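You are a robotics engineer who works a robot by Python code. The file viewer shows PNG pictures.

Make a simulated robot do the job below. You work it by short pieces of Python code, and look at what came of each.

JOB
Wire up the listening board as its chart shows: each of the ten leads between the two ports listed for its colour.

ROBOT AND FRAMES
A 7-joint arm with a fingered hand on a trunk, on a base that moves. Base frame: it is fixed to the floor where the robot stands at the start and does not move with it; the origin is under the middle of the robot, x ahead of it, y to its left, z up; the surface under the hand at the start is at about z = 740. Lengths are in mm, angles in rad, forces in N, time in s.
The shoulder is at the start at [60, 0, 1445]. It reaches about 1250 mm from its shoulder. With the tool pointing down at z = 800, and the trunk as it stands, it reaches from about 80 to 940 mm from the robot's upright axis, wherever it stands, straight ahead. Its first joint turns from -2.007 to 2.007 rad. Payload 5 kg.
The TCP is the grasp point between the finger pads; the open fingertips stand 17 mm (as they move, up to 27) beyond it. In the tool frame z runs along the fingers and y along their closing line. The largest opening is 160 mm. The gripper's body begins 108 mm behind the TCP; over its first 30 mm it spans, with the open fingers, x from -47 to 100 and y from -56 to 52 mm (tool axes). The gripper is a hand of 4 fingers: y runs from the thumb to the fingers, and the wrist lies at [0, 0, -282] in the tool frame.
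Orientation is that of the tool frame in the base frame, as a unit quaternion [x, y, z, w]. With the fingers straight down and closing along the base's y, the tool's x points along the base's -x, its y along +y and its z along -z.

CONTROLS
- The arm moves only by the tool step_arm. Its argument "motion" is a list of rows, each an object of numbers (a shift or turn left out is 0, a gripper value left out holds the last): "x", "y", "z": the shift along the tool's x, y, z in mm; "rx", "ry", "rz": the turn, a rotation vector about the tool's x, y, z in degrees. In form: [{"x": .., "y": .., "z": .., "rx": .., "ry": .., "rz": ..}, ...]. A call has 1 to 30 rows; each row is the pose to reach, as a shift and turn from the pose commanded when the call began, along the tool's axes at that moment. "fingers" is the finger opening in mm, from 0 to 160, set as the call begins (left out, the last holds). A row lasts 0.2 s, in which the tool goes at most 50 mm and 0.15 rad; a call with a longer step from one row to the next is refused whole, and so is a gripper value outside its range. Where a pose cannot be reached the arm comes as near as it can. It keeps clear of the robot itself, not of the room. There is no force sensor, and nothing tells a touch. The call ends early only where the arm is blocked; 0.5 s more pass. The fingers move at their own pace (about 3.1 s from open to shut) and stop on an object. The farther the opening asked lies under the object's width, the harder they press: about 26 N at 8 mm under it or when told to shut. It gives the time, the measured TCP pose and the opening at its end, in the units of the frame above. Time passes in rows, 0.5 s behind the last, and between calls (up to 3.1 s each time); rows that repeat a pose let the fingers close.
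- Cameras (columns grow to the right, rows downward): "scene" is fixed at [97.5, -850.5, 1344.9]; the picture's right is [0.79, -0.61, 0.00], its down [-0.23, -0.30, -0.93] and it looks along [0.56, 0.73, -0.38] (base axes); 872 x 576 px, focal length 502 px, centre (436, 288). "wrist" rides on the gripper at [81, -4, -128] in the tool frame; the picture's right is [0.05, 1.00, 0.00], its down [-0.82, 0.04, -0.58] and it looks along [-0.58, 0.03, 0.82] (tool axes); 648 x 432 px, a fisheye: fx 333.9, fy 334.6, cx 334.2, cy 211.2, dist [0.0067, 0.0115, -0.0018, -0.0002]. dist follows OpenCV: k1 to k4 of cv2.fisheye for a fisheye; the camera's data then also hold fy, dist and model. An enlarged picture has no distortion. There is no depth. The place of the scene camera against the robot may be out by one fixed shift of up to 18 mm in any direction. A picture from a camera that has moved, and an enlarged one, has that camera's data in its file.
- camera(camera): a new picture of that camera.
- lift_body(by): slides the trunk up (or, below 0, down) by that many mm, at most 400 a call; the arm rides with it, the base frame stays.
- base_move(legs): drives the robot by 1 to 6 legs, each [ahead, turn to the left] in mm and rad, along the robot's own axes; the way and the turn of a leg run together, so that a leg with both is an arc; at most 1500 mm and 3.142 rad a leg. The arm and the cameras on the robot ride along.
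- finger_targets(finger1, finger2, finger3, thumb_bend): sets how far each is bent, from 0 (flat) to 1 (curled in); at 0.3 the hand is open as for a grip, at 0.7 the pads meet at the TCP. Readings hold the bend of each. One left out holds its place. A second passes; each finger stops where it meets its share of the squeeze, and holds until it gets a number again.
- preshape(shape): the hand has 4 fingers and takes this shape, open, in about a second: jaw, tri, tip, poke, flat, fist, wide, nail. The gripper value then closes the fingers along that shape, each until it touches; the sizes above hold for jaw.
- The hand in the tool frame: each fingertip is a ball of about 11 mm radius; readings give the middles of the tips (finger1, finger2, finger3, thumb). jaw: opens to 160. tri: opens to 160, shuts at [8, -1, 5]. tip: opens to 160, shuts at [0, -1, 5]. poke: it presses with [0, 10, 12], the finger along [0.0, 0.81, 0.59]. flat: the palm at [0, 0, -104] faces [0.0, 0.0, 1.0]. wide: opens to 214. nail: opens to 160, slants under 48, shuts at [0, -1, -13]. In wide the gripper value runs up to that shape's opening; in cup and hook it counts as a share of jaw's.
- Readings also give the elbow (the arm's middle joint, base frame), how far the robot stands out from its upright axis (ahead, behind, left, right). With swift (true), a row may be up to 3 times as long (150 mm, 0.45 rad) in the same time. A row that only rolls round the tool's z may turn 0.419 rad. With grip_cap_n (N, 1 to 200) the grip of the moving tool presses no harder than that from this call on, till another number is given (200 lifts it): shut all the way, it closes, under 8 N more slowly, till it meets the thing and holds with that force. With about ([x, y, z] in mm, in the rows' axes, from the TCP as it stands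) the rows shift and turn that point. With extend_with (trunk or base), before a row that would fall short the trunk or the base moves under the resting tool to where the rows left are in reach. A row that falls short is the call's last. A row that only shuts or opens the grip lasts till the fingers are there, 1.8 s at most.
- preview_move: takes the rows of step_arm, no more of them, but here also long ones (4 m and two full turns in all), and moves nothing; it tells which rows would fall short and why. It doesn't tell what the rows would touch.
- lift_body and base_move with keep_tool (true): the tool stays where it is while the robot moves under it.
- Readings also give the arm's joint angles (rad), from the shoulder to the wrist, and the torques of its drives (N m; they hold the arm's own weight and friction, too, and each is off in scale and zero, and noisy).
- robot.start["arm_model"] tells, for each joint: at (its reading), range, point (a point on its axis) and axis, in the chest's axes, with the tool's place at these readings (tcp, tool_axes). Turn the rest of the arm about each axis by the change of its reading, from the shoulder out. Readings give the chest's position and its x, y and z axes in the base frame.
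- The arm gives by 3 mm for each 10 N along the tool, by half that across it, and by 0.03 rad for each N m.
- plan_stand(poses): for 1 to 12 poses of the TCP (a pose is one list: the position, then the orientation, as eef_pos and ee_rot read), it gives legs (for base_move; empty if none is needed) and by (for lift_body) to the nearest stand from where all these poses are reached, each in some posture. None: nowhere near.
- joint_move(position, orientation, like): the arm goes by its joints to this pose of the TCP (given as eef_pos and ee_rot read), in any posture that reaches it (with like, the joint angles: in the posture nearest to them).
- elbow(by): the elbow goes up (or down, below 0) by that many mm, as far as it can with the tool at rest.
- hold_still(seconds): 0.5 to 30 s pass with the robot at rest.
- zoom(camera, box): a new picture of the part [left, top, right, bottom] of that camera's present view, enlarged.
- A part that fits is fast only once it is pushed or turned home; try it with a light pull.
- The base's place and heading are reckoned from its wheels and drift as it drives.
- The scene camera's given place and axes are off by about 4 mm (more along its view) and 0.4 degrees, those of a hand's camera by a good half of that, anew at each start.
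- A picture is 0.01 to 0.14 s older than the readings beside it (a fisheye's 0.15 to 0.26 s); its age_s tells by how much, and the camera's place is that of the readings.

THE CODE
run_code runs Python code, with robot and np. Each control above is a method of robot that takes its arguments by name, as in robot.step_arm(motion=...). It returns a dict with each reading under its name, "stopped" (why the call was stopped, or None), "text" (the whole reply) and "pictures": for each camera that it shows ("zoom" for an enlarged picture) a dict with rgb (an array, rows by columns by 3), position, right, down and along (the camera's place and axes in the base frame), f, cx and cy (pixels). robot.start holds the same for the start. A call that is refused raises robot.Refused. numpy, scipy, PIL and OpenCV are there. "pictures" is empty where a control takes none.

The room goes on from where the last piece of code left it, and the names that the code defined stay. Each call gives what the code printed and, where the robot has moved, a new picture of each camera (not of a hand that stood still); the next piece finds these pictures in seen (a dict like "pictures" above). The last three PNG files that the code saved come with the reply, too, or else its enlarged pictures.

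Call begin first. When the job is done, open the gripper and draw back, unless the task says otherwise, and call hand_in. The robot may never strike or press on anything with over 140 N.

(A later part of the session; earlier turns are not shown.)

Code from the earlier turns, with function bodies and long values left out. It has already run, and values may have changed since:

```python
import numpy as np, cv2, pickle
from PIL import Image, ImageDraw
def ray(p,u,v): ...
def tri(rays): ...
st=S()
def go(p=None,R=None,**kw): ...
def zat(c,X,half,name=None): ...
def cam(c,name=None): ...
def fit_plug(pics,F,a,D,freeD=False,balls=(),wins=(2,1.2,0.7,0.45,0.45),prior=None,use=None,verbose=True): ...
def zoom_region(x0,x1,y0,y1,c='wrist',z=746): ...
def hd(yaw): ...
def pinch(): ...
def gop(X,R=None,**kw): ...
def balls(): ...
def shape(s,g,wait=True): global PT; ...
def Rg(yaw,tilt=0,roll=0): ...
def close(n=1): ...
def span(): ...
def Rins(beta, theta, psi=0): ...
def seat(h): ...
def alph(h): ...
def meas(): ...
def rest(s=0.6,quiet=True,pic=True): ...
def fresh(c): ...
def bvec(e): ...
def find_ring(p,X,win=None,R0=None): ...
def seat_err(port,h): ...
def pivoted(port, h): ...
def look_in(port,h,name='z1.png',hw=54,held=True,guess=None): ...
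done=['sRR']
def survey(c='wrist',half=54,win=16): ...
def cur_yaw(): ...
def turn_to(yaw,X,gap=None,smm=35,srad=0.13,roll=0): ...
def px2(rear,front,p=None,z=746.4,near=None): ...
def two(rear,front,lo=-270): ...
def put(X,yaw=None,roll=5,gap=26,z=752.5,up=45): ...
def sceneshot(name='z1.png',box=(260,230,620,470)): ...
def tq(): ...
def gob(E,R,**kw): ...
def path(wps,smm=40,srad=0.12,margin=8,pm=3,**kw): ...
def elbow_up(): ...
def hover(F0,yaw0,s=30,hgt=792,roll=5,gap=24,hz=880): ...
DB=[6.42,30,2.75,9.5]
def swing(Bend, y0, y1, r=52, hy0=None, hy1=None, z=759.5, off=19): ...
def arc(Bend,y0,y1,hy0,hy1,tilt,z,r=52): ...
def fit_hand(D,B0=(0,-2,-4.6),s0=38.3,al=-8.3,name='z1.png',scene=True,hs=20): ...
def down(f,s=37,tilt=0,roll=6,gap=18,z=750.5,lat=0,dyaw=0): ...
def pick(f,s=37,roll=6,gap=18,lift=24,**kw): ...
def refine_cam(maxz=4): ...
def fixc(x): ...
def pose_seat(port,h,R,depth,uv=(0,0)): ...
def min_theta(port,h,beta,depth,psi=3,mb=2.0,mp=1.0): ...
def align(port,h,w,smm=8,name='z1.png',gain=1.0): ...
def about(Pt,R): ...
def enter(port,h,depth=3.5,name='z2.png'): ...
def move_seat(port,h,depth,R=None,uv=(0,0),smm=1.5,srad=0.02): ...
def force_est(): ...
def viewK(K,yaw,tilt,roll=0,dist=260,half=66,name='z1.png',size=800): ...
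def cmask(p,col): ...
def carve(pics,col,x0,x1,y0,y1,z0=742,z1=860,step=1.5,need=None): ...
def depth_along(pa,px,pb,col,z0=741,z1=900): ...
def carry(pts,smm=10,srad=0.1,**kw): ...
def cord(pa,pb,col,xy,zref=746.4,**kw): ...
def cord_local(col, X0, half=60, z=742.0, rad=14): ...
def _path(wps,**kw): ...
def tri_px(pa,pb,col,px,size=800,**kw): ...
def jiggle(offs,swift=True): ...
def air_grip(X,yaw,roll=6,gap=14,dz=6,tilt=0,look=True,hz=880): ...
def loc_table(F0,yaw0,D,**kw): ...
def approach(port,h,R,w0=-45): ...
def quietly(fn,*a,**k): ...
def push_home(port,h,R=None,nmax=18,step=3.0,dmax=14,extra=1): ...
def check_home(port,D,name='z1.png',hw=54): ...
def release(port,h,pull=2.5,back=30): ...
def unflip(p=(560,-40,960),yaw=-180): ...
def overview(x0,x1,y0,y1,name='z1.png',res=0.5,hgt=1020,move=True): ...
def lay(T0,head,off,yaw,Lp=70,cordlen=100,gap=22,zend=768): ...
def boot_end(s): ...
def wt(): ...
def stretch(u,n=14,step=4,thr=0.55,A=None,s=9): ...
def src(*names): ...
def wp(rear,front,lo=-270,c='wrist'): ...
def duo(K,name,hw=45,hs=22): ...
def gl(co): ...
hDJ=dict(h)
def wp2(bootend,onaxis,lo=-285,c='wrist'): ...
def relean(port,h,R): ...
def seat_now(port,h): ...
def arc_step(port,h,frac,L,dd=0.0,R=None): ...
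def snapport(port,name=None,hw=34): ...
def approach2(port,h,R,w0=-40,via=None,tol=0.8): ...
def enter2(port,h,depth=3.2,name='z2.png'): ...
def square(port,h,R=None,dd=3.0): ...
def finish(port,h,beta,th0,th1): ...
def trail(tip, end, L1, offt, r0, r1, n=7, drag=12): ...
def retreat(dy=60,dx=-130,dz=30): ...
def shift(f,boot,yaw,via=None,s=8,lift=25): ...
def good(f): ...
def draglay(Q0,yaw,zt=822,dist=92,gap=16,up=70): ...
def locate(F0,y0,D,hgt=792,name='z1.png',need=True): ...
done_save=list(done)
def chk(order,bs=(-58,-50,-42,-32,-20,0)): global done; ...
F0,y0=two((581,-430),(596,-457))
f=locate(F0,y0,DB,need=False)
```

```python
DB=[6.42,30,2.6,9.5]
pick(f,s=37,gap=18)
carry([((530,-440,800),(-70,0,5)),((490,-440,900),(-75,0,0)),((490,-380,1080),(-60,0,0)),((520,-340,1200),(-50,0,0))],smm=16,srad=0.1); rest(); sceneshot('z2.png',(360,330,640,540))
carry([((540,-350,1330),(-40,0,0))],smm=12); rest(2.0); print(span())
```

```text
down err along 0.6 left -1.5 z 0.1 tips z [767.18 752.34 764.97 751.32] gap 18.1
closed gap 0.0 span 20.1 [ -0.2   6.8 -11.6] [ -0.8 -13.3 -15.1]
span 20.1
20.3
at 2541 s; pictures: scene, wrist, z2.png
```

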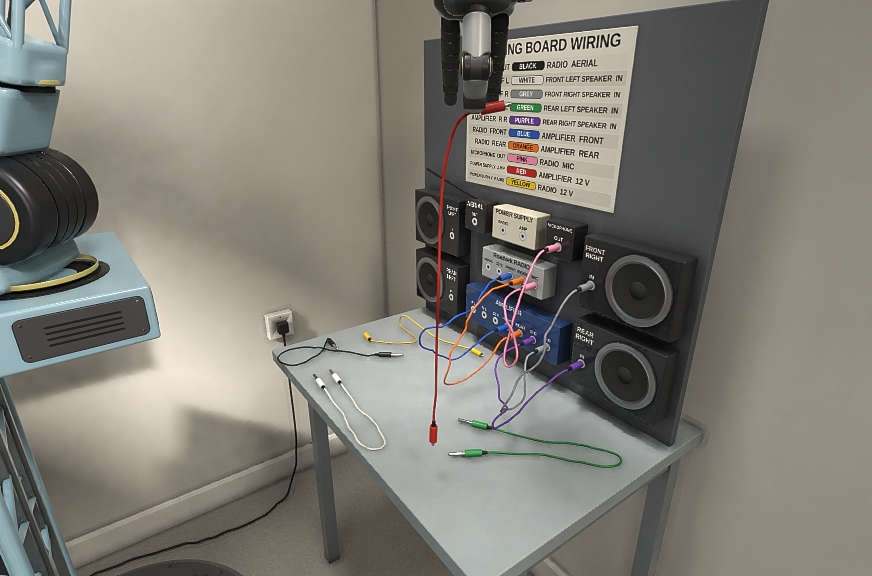

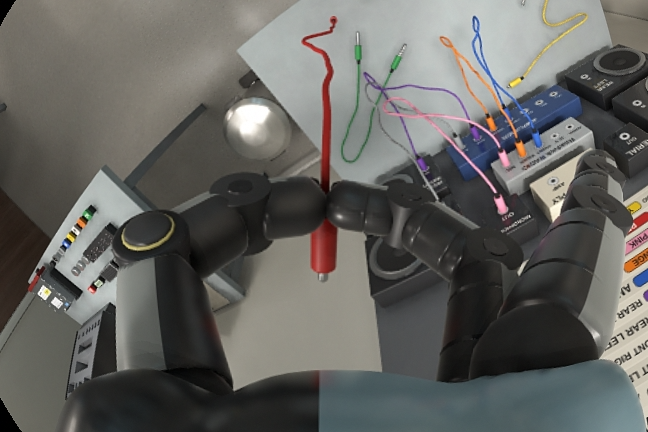

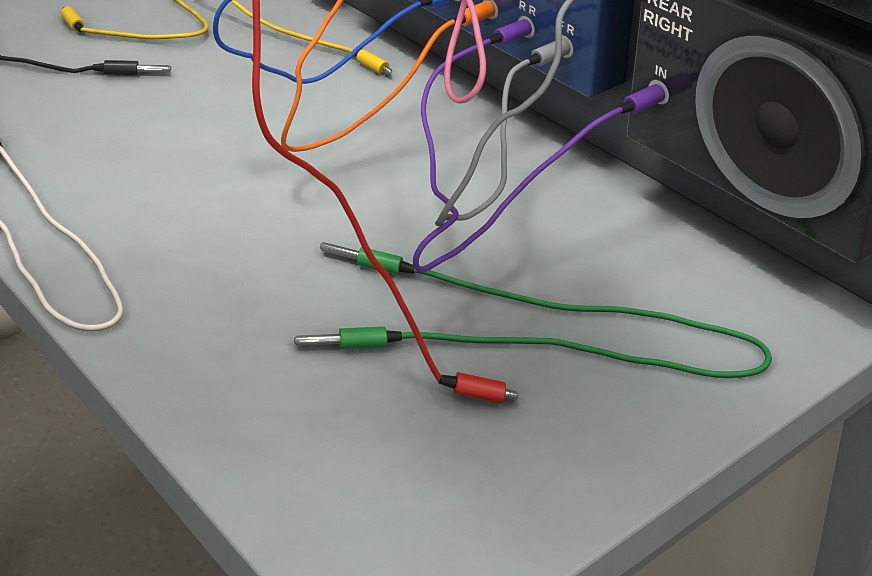

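```python
sc,wr=seen['scene'],seen['wrist']
T1=tri([ray(sc,433,446),ray(wr,333,19)]); print(T1); T1=T1[0]; Xp=pinch(); L1=Xp[2]-T1[2]; offt=meas()[1].T@((T1-Xp)*[1,1,0]); print(L1,offt)
h=fit_hand(DB,name='z3.png',hs=26)
carry([((530,-150,1330),(-25,0,0)),((560,20,1330),(-10,0,0))],smm=16)
trail((538,25),(735,20,960),L1,offt,(-10,0,0),(-15,0,-15))
sceneshot('z2.png',(300,220,560,440))
port='a12'; beta=-34; print([min_theta(port,h,beta,d) for d in (0,4,9.5)])
```

```text
(array([ 497.05, -320.58,  797.46]), [1.154605947005756, 1.1546059470055754])
529.7076303351969 [50.57 -3.29 -0.11]
seat [-3.1  -4.35] s 39.0 alpha -10.6 side 1.0 [[32, 19, 13, 0, 5], [42, 34, 13, 3, 5]] span 20.3
[(np.float64(4.0), array([ 4. , 19.7, 26.6])), (np.float64(5.0), array([ 4. , 19.3, 26. ])), (np.float64(7.0), array([ 2.9, 19.2, 25. ]))]
at 2557 s; pictures: scene, wrist, z3.png, z2.png
```

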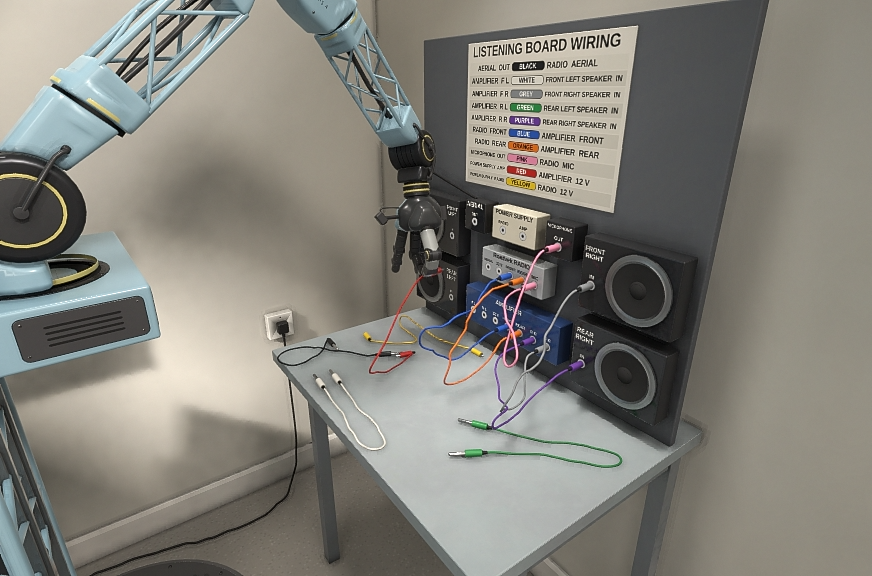

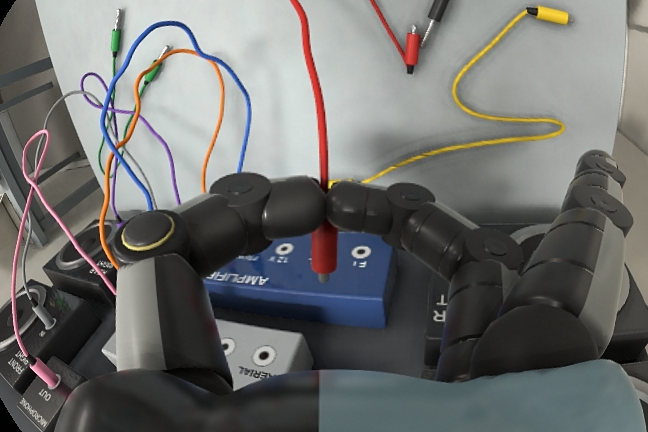

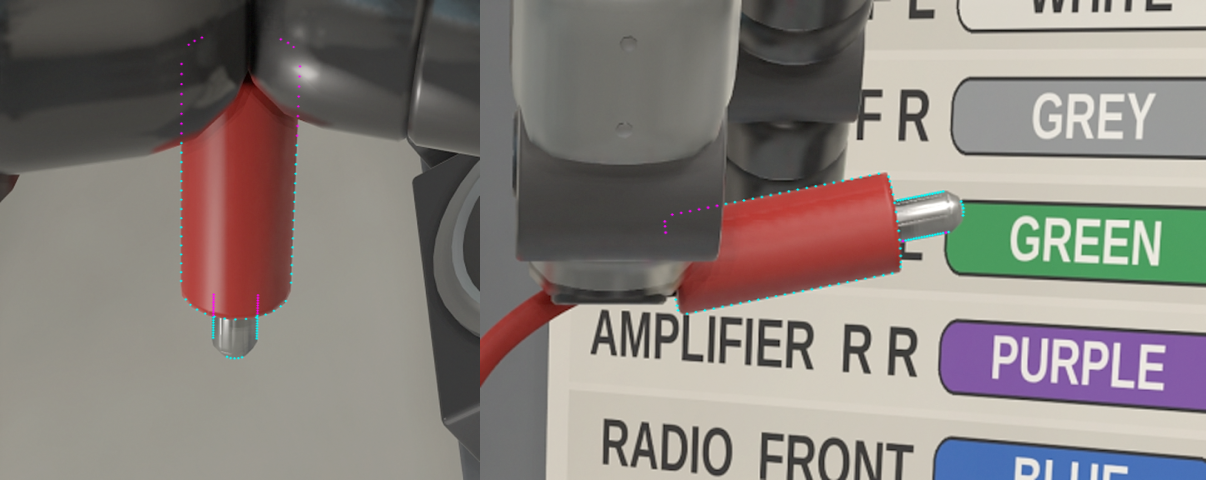

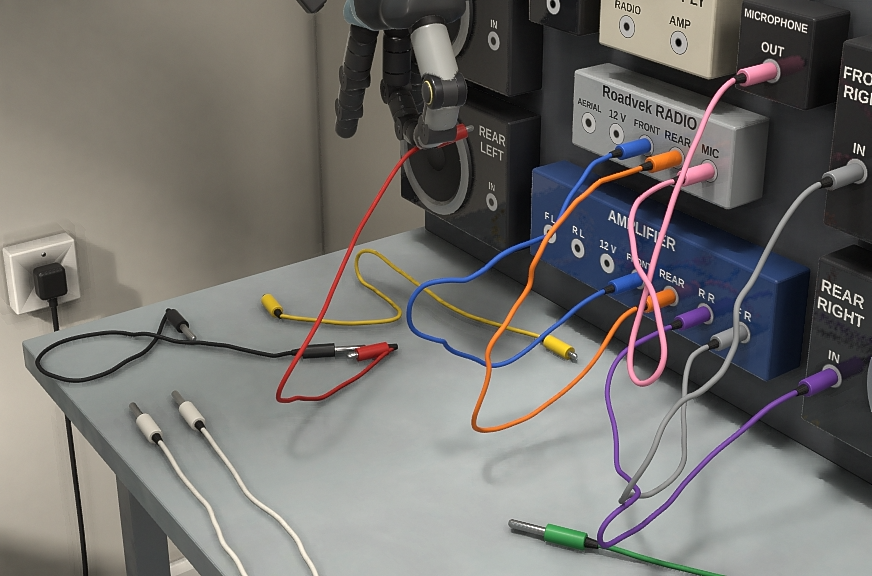

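```python
elbow_up()
h=approach2(port,h,Rins(beta,6.5,3),w0=-26,via=(-70,25,-32)); g=enter2(port,h,depth=3.8)
```

```text
ring 17.82/116 tip-port u,v,w [  0.57  -3.17 -26.45] axis u,v deg [-13.04  11.53] | seat [-3.12 -4.36] s 39.1 alpha -10.8 side 1.4 shift [ 1.04 -0.78  0.22] [[32, 15, 13, 0, 5]] span 20.3
ring 17.75/116 tip-port u,v,w [  0.07  -0.48 -12.56] axis u,v deg [-12.8   11.93] | seat [-3.01 -4.36] s 39.0 alpha -10.9 side 1.1 shift [-0.89 -0.44 -0.16] [[32, 19, 13, 0, 4]] span 20.3
ring 18.00/97 tip-port u,v,w [-0.56  1.63 -4.07] axis u,v deg [-12.92  11.72] | seat [-3.08 -4.36] s 39.0 alpha -10.8 side 1.2 shift [-0.09  0.03  0.88] [[32, 13, 13, 0, 5]] span 20.3
ring 17.85/108 tip-port u,v,w [ 0.36  0.02 -3.95] axis u,v deg [-13.07  11.6 ] | seat [-3.11 -4.36] s 39.0 alpha -10.8 side 1.3 shift [ 0.14 -0.77  0.35] [[32, 16, 13, 0, 5]] span 20.3
ring 17.76/89 tip-port u,v,w [ 0.3  -0.65  2.75] axis u,v deg [-12.18  12.12] | seat [-3.22 -4.36] s 38.7 alpha -10.8 side 0.4 shift [ 0.48 -1.53 -0.1 ] [[31, 16, 12, 0, 1]] span 20.3
wrist torque change 1.0 clear 1.3
at 2568 s; pictures: scene, wrist, z1.png, z2.png
```

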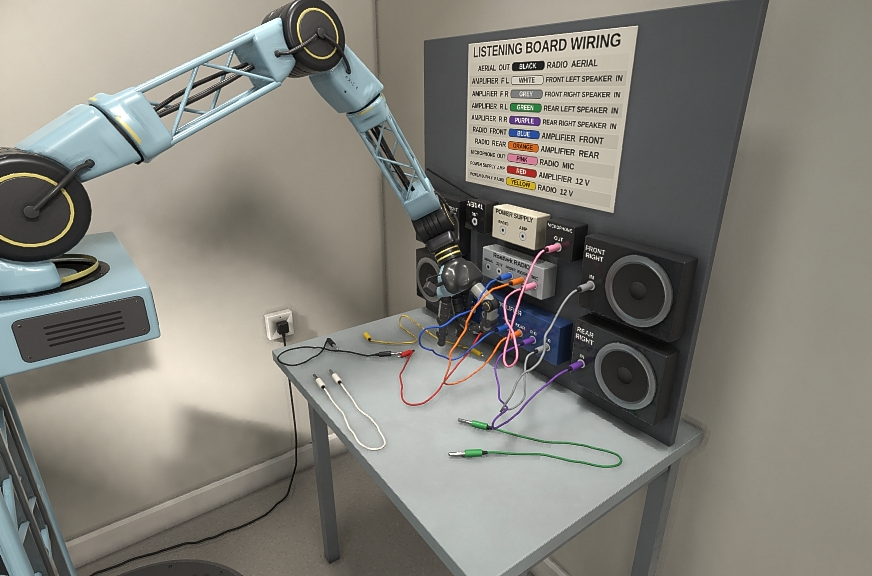

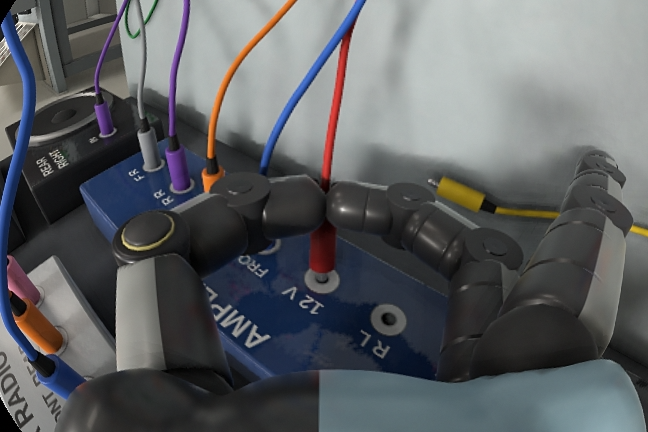

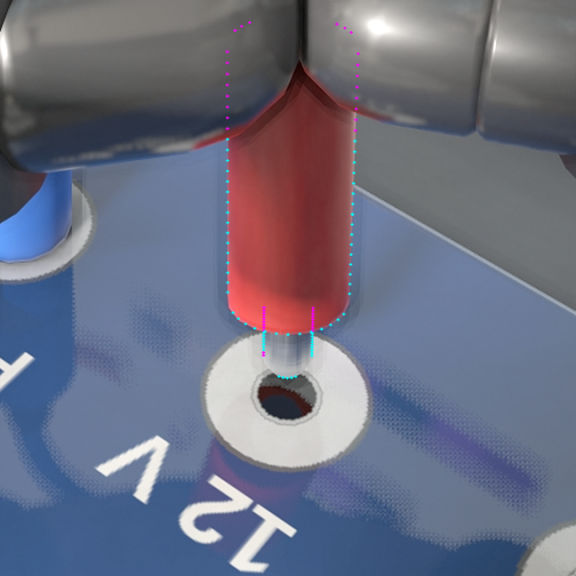

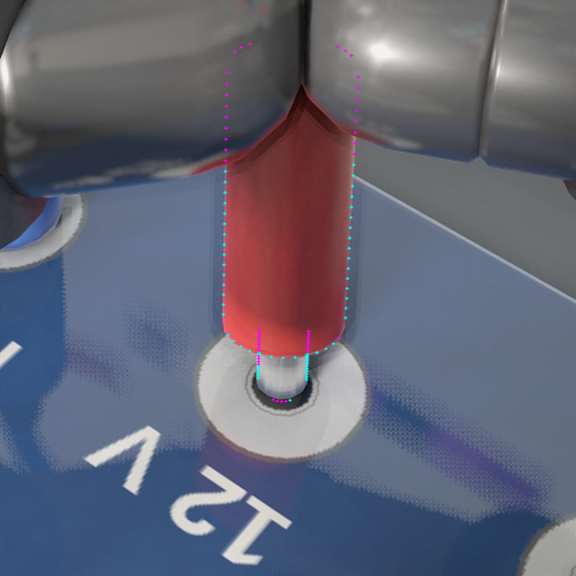

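```python
def finish(port,h,beta,th0,th1,dd=3.0):
    B,s=seat(h); L=s+h['D'][3]-2; e=seat_now(port,h); n=max(1,int(np.ceil(np.hypot(*e[:2])/7)))
    for i in range(n): arc_step(port,h,1-1/(n-i),L,dd=dd/n,R=Rins(beta,th0,3))
    g=look_in(port,h,name='z3.png')
    if g['gapw']>h['D'][3]-2.5: print('not in'); return None
    g=push_home(port,h,R=Rins(beta,th1,3))
    if g['ok']:
        r=release(port,h); done.append(port)
    print(done); return g
h=g; g=finish(port,h,beta,9,11,dd=2.0)
```

```text
seat [  7.02  -7.54 -44.1 ] clear 6.8 [-1.55, -46.99, -1.42, -11.27, -1.15, 0.16, -0.32] defl [-2.75 -0.42 -2.78] span 21.3
seat [  4.54  -3.82 -44.74] clear 9.6 [-1.73, -47.32, -1.17, -10.72, -1.13, -0.06, -0.29] defl [-3.21 -1.45 -2.83] span 21.3
seat [ -0.04  -0.78 -44.57] clear 12.2 [-2.55, -46.49, -0.72, -11.96, -1.33, -0.45, -0.15] defl [-3.32 -1.4  -3.61] span 22.3
ring 82 body gap 6.0 axis u,v deg [ 1.18 -2.75] seat u,v,w [ -0.4    1.7  -44.46] s 38.4 [[24, 0, 10, 0, 0]] span 22.3
start gap 5.8 axis [ 0.85 -0.35] [[23, 0, 10, 0, 0]]
gap 5.2 give 2.4 seat [ -0.04   0.37 -43.17] tq 0.8 clear [13.9 20. ] inl [22, 10] span 22.3
gap 2.7 give 3.1 seat [ -0.68   0.48 -41.02] tq 1.1 clear [11.8 19.9] inl [23, 12] span 22.3
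gap 0.2 give 4.0 seat [ -0.12   0.26 -38.99] tq 1.7 clear [ 9.7 19.8] inl [21, 10] span 22.3
gap -0.1 give 4.8 seat [  0.87  -0.89 -37.77] tq 2.4 clear [ 8.5 18.6] inl [22, 11] span 21.5
light pull: tq 1.4 gap 0.1
a12 ring 79 gap 0.03 [[48, 0, 12, 0, 0]]
['sRR', 'aFR', 'aRR', 'sFR', 'rMIC', 'MIC', 'aREAR', 'rREAR', 'aFRONT', 'rFRONT', 'a12']
at 2586 s; pictures: scene, wrist, z3.png, z1.png
```

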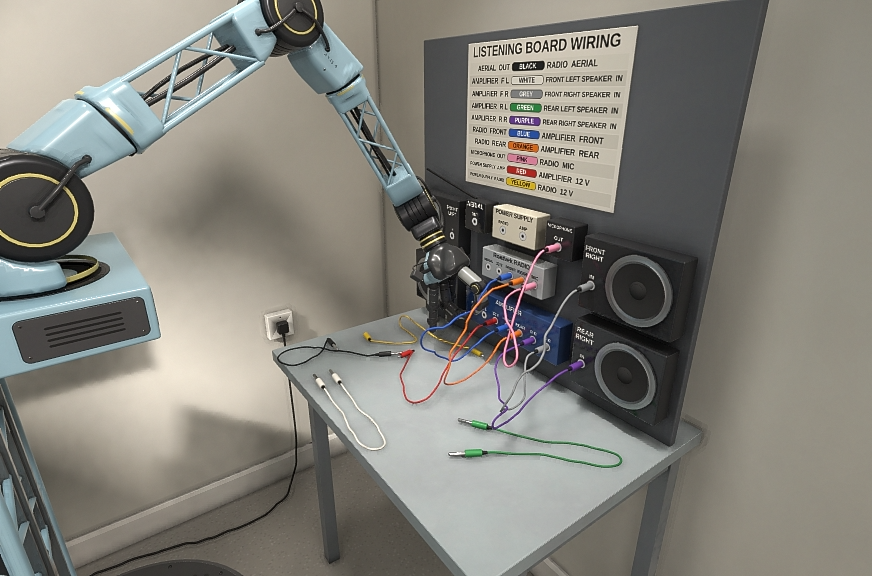

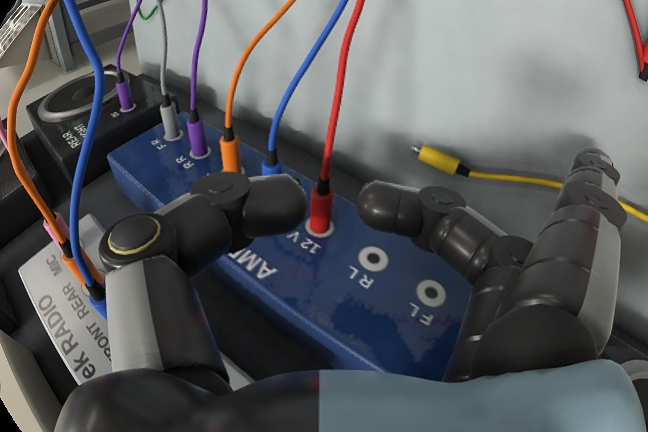

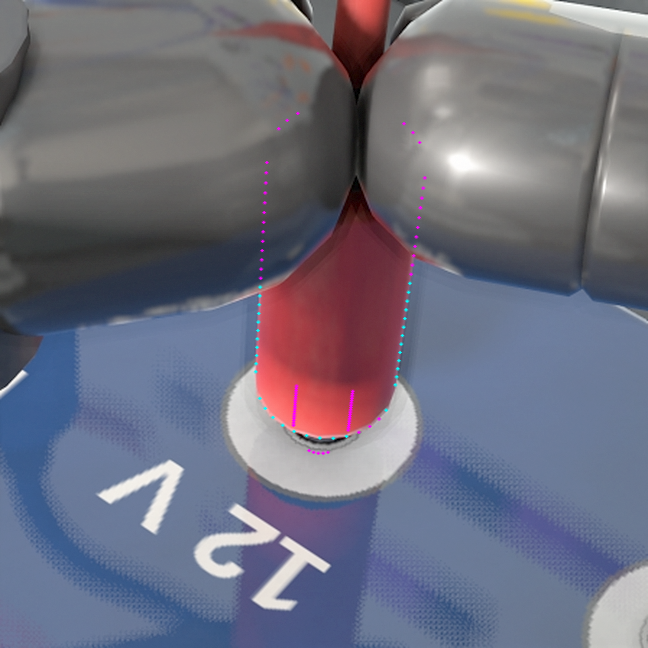

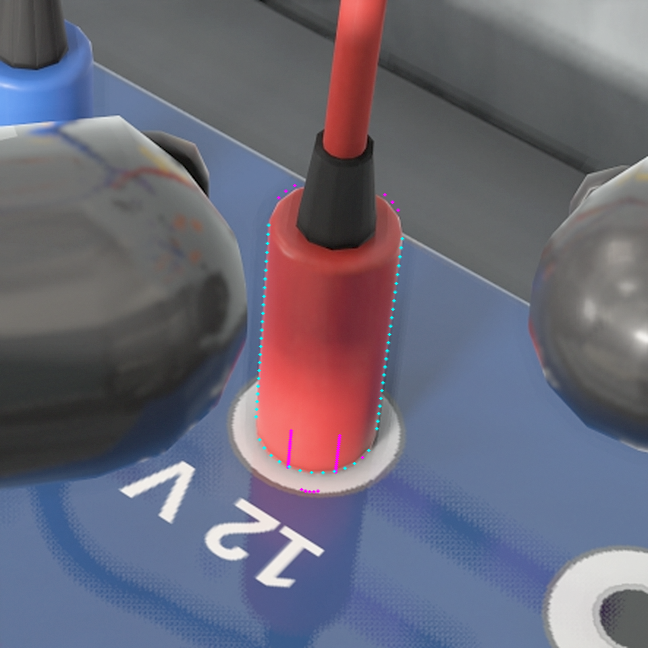

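```python
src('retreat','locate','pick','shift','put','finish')
retreat(dy=70,dx=-120)
```

```text
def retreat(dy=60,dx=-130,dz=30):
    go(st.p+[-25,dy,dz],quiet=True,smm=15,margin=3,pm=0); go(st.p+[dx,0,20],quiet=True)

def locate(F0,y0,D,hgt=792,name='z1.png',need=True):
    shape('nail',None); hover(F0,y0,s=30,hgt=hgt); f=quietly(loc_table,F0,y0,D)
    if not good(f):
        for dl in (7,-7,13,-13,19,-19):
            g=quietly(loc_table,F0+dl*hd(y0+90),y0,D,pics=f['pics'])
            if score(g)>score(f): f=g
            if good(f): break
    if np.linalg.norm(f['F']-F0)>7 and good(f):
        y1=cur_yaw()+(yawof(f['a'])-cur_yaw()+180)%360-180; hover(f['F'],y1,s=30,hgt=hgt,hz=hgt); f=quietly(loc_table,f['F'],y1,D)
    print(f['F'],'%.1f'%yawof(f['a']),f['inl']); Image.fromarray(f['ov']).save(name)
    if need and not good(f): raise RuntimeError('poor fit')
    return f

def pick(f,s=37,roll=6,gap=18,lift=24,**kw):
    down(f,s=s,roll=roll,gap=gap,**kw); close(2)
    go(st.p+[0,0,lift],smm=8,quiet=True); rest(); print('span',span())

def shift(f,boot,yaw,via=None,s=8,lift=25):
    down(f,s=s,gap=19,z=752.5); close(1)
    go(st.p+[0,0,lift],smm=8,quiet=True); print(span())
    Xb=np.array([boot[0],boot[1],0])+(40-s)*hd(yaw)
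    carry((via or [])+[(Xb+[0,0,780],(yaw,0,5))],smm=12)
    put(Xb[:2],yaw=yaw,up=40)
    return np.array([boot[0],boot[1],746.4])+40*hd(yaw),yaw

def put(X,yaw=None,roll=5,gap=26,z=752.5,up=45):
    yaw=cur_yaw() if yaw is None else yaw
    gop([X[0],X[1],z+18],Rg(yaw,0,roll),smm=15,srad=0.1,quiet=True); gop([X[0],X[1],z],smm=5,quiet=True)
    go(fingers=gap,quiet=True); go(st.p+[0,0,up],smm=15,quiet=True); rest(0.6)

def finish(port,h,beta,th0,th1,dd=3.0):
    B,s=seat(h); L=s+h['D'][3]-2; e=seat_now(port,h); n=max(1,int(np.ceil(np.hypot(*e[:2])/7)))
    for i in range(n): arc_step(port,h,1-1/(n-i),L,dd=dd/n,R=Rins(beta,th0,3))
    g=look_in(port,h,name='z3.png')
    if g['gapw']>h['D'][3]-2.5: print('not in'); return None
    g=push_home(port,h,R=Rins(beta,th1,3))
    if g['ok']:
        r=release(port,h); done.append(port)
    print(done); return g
at 2589 s; pictures: scene, wrist
```

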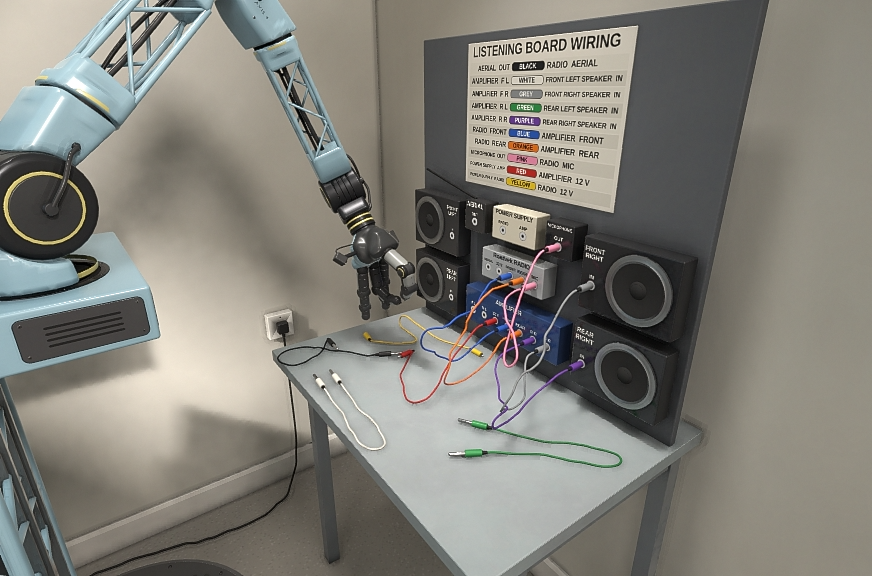

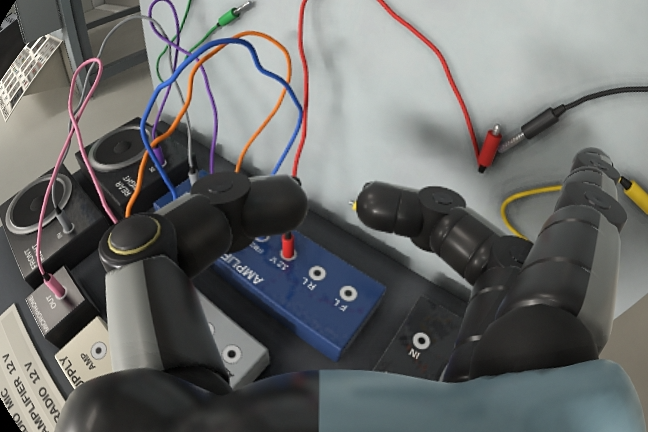

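```python
print(st.p, cur_yaw())
sceneshot('z1.png',[260,300,470,440])
z=robot.zoom(camera='wrist',box=[420,60,620,200])
Image.fromarray(z['pictures']['zoom']['rgb']).save('z2.png')
```

```text
[659.04  -2.91 912.94] 6.852119312478801
at 2589 s; pictures: z1.png, z2.png
```

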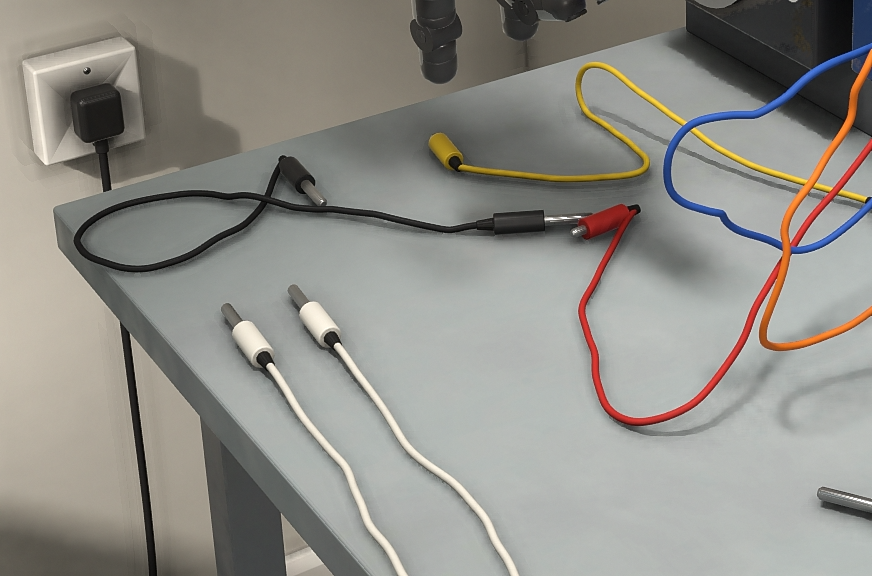

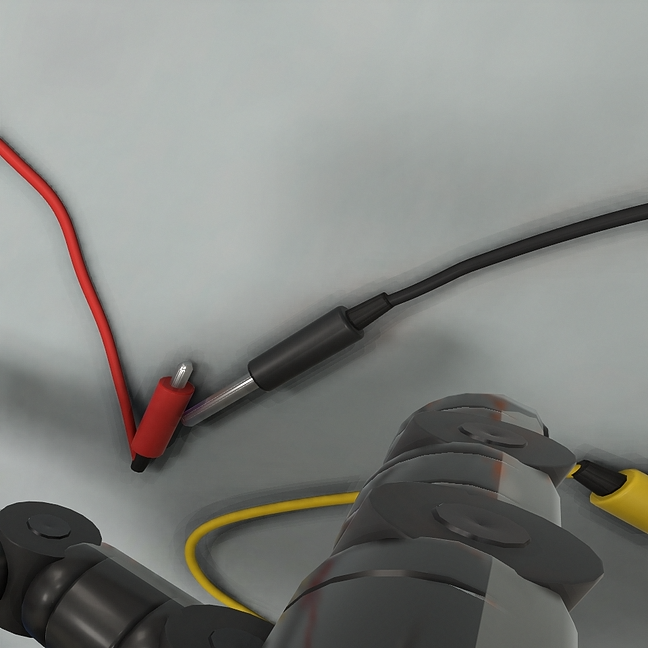

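```python
go(st.p+[-20,30,40],quiet=True)
print(st.last['joint angles'])
p=seen['wrist']
z=overview(520,800,-140,160,hgt=1000)
```

```text
[-0.469, 0.641, -0.164, 2.082, -0.927, 0.67, -0.504]
at 2599 s; pictures: scene, wrist, z1.png
```

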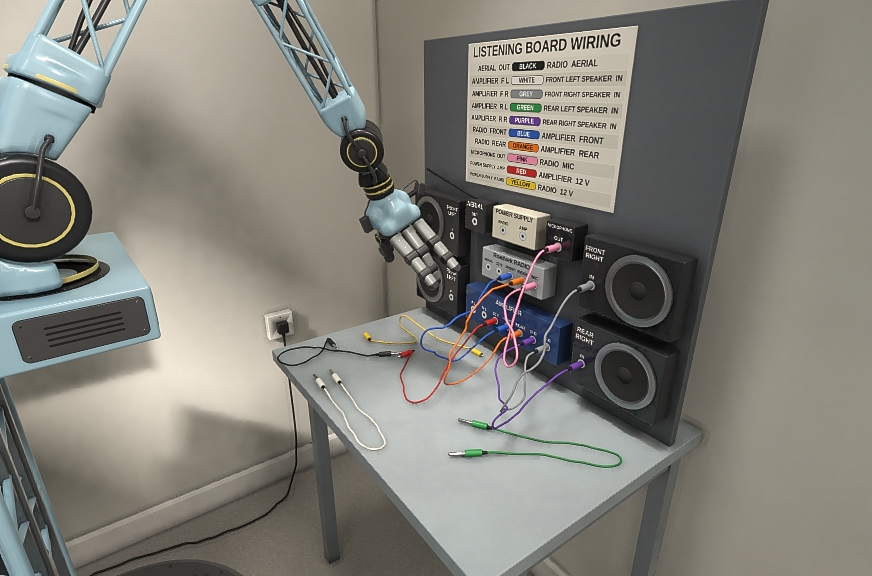

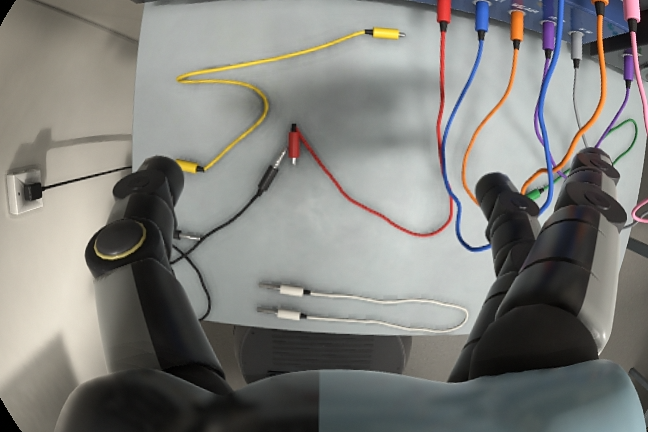

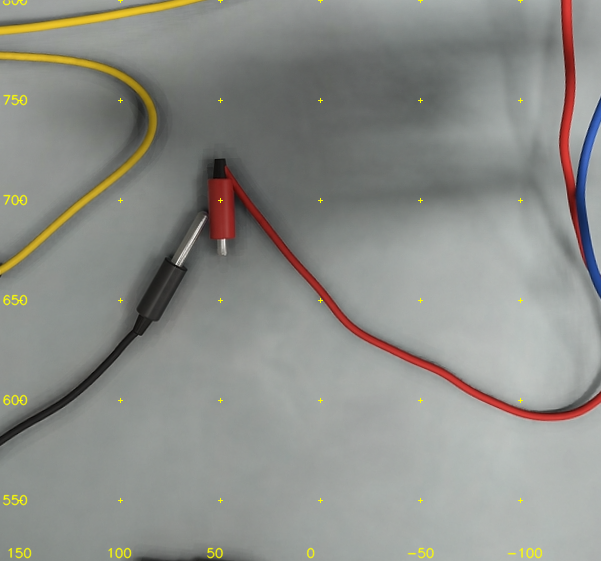

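```python
shape('nail',None)
hover(np.array([670,9,742.]),40,s=0,hgt=800,hz=900)
c_=cord_local('red',[669,9],rad=12)
Image.fromarray(c_['im']).save('z1.png')
```

```text
q [0.34, 0.956, 0.414, 1.876, -0.611, 0.494, -1.792]
cord at [666.23  12.1 ] yaw 41.7 width 3.8
at 2610 s; pictures: scene, wrist, z1.png
```

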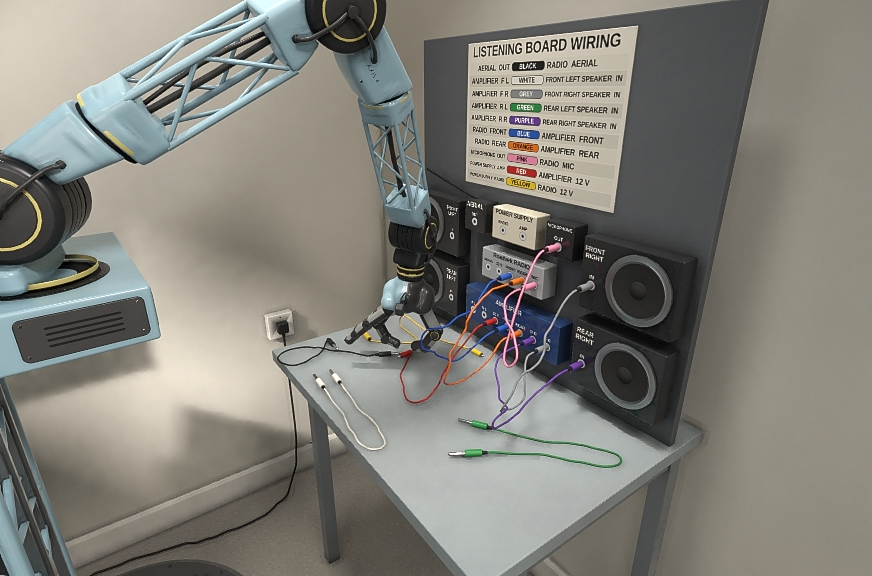

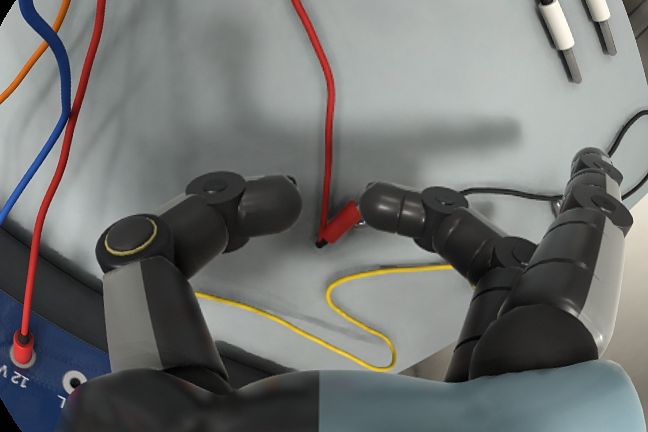

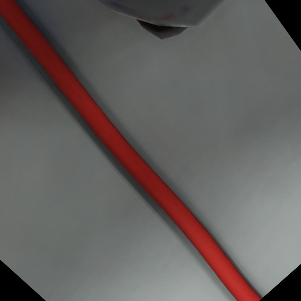

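```python
down(c_,s=0,gap=12,z=750.3); close(2)
go(st.p+[0,0,25],smm=8,quiet=True); print(span())
carry([([685,15,830],(42,0,0)),([700,15,890],(30,0,0))],smm=12); rest(1.0)
duo(pinch()-[0,0,60],'z1.png',hw=90,hs=40)
```

```text
down err along -0.9 left 0.3 z -0.4 tips z [766.39 752.1  758.25 750.8 ] gap 12.0
closed gap 0.0 span 19.0 [  0.3   7.2 -10.3] [  0.2 -11.8 -14. ]
19.0
at 2622 s; pictures: scene, wrist, z1.png
```

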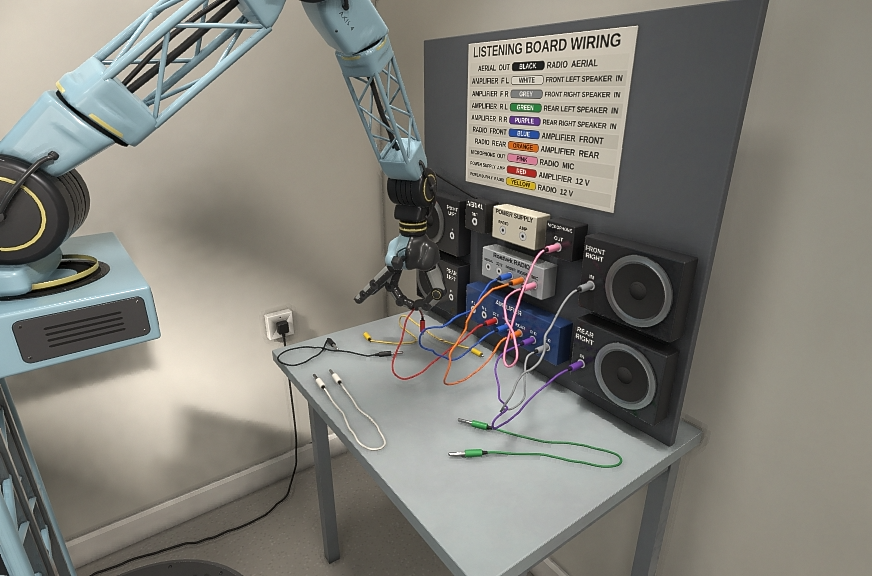

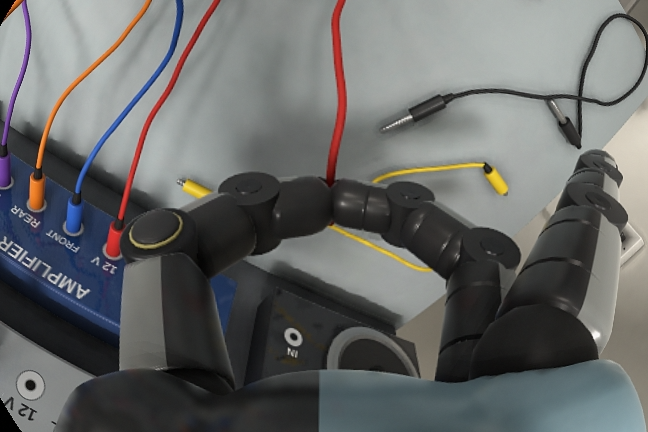

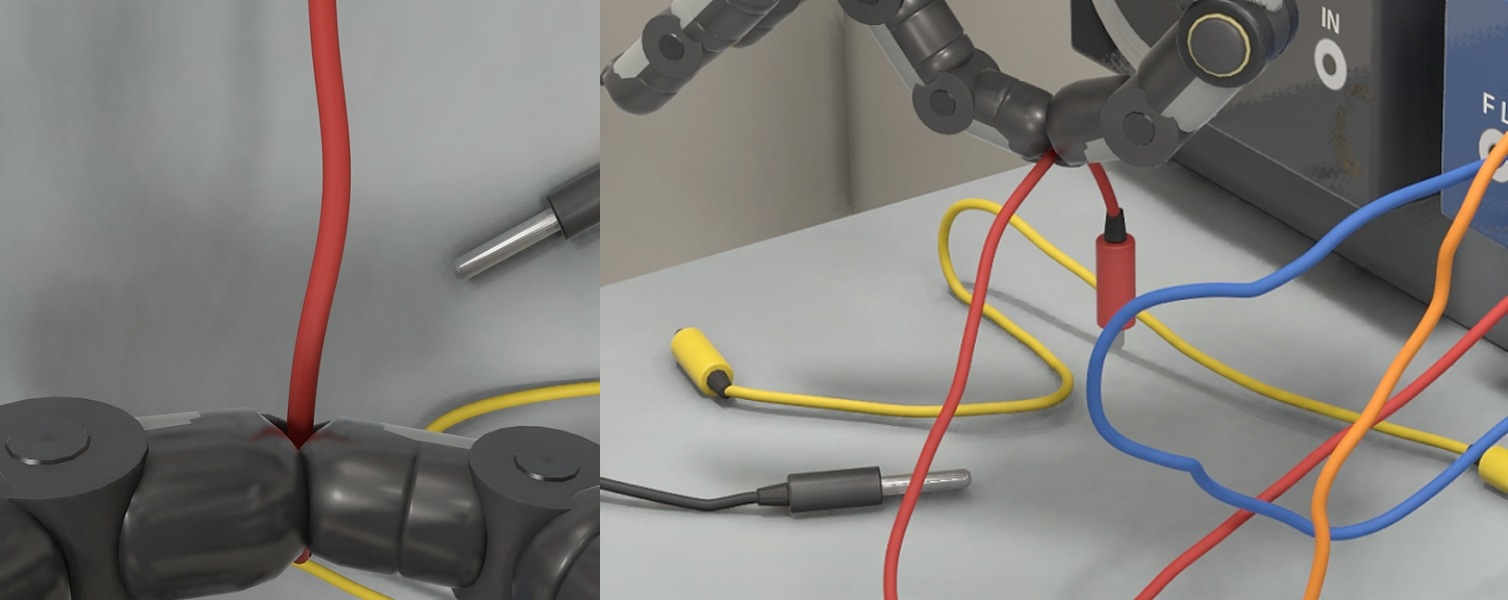

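```python
def draglay2(Q0,yaw,ud,zt=822,dist=92,gap=16,up=70):
    rr=(yaw,0,0); uu=hd(ud); Q0=np.array([Q0[0],Q0[1],0.])
    carry([(Q0+[0,0,zt+28],rr)],smm=12,srad=0.08); rest(1.0)
    carry([(Q0+uu*0.09*dist+[0,0,zt],rr),(Q0+uu*0.43*dist+[0,0,zt-17],rr),(Q0+uu*0.7*dist+[0,0,(zt+738)/2],rr),(Q0+uu*(dist-12)+[0,0,762],rr),(Q0+uu*dist+[0,0,756],(yaw,0,5))],smm=10)
    go(fingers=gap,quiet=True); go(st.p+[0,0,up],smm=15,quiet=True); rest()
draglay2([716,5],20,-160,zt=828,dist=80)
```

```text
at 2631 s; pictures: scene, wrist
```

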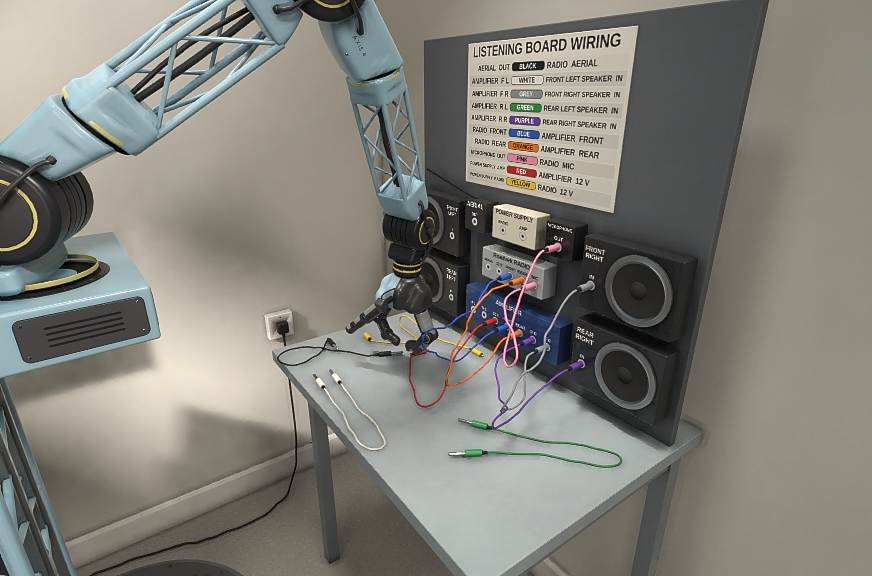

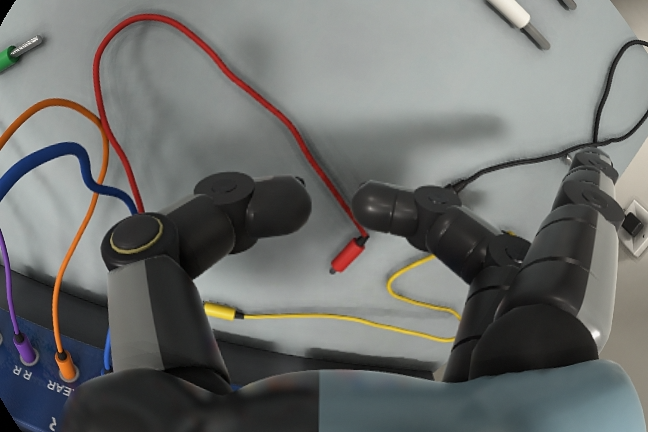

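```python
F0,y0=wp2((366,237),(336,268))
go(st.p+[0,20,40],quiet=True)
f=locate(F0,y0,DB,name='z1.png')
```

```text
F [741.09  28.45 746.4 ] yaw -13.047838936792687
q [0.171, 0.958, 0.246, 1.81, -0.298, 0.387, -1.096]
[741.82  34.07 746.38] -12.3 [[47, 19, 13, 2, 3]]
at 2636 s; pictures: scene, wrist, z1.png
```

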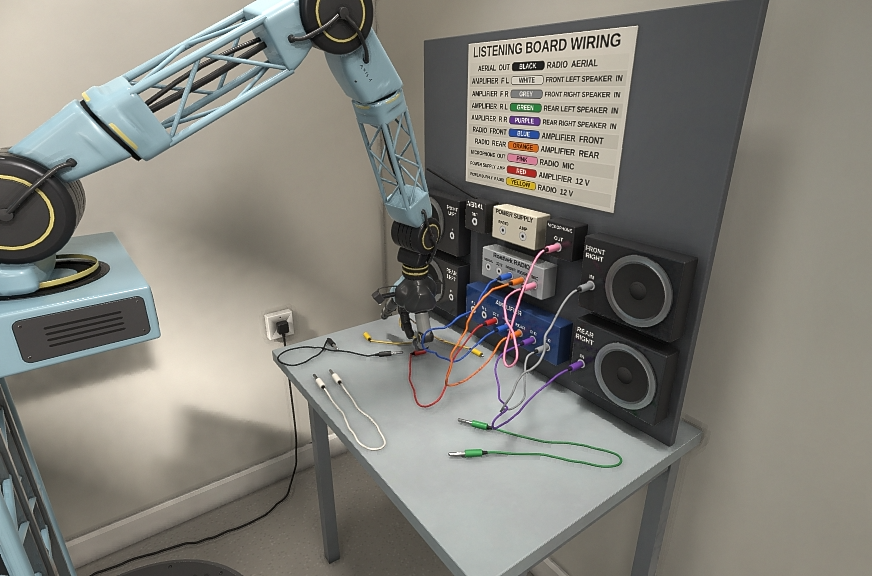

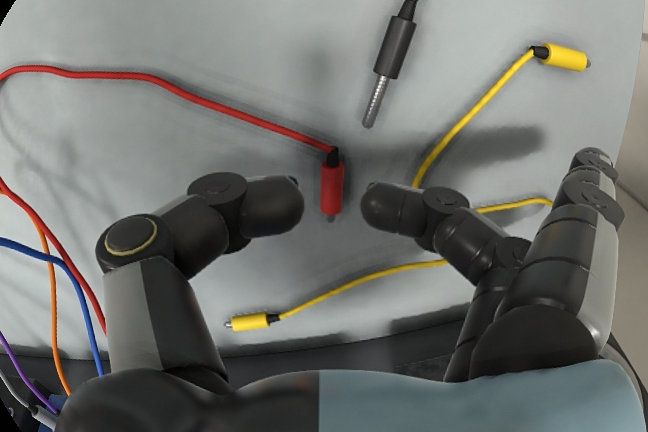

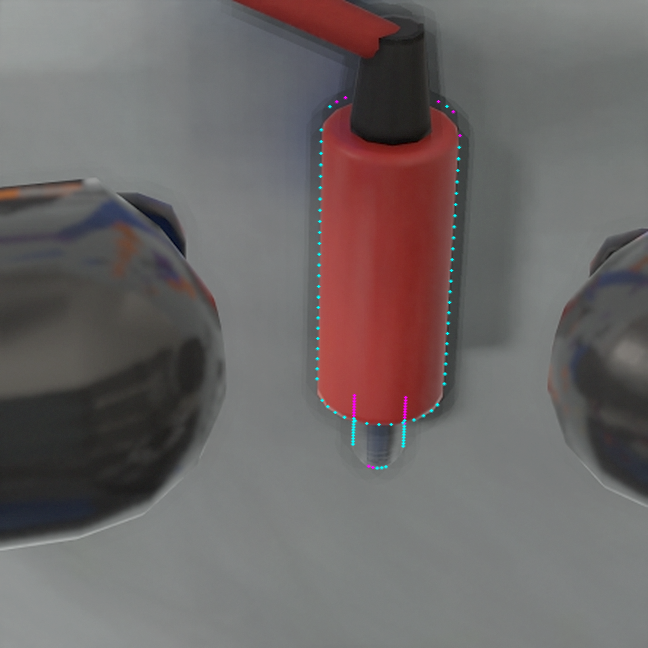

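```python
F1,y1=shift(f,[714,8],48)
f=locate(F1,y1,DB,name='z1.png')
```

```text
down err along -1.0 left 0.2 z -2.1 tips z [766.73 752.89 766.34 750.26] gap 19.2
closed gap 4.9 span 25.0 [  0.   10.  -12.4] [  0.4 -15.  -14.6]
25.0
q [0.356, 1.045, 0.487, 1.721, -0.661, 0.613, -1.908]
[745.45  33.46 746.41] 32.3 [[42, 21, 9, 0, 5]]
Traceback (most recent call last):
  File "code312", line 2, in <module>
    f=locate(F1,y1,DB,name='z1.png')
  File "code285", line 11, in locate
    if need and not good(f): raise RuntimeError('poor fit')
                             ^^^^^^^^^^^^^^^^^^^^^^^^^^^^^^
RuntimeError: poor fit
at 2655 s; pictures: scene, wrist, z1.png
```

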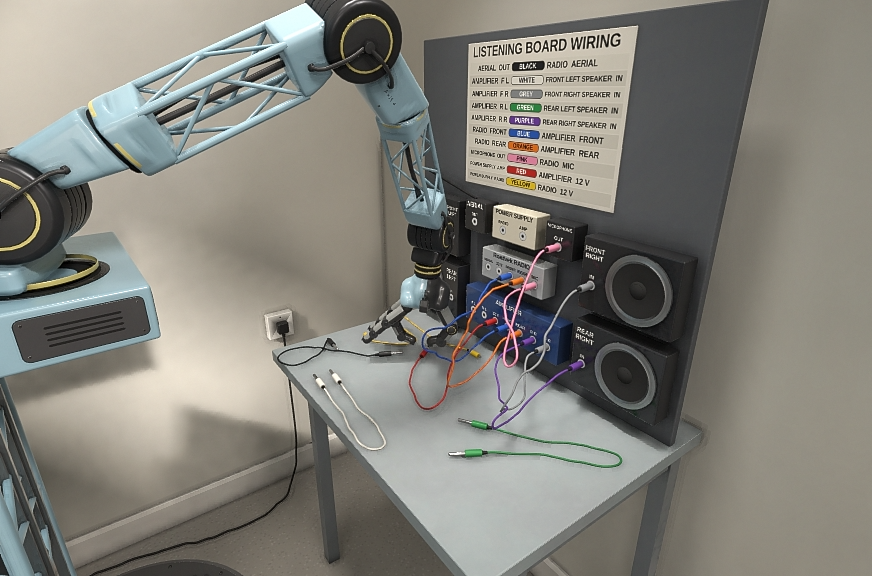

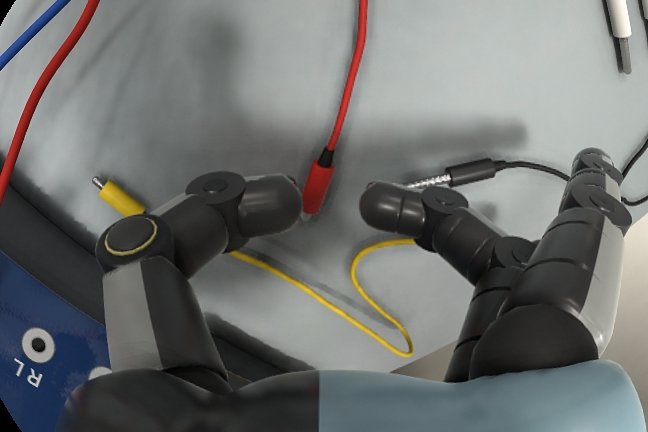

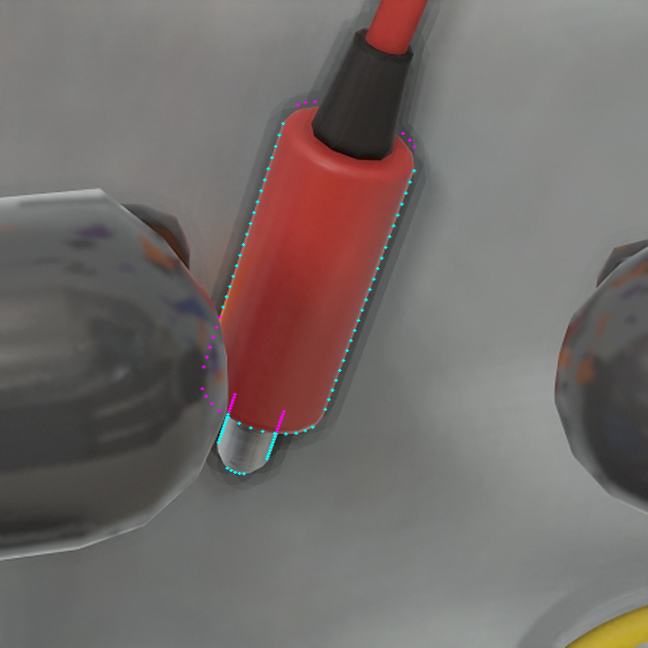

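```python
f=locate(np.array([745.45,33.46,746.4]),32.3,DB,name='z1.png')
pick(f,s=37,gap=18)
carry([([690,20,860],(20,0,0)),([680,-10,950],(-10,-5,-5)),([680,-30,1020],(-40,-5,-10))],smm=14); rest(1.0)
h=fit_hand(DB)
```

```text
q [0.328, 1.025, 0.435, 1.737, -0.583, 0.559, -1.702]
[745.32  33.55 746.39] 32.4 [[48, 20, 13, 0, 5]]
down err along 0.3 left -0.1 z 0.3 tips z [766.25 752.29 765.45 751.35] gap 18.0
closed gap 0.7 span 22.8 [  0.    9.3 -12.4] [  0.4 -13.5 -15.4]
span 23.1
seat [-2.62 -3.47] s 39.4 alpha -10.2 side 2.9 [[32, 12, 11, 0, 5], [31, 20, 11, 1, 4]] span 22.1
at 2672 s; pictures: scene, wrist, z1.png
```

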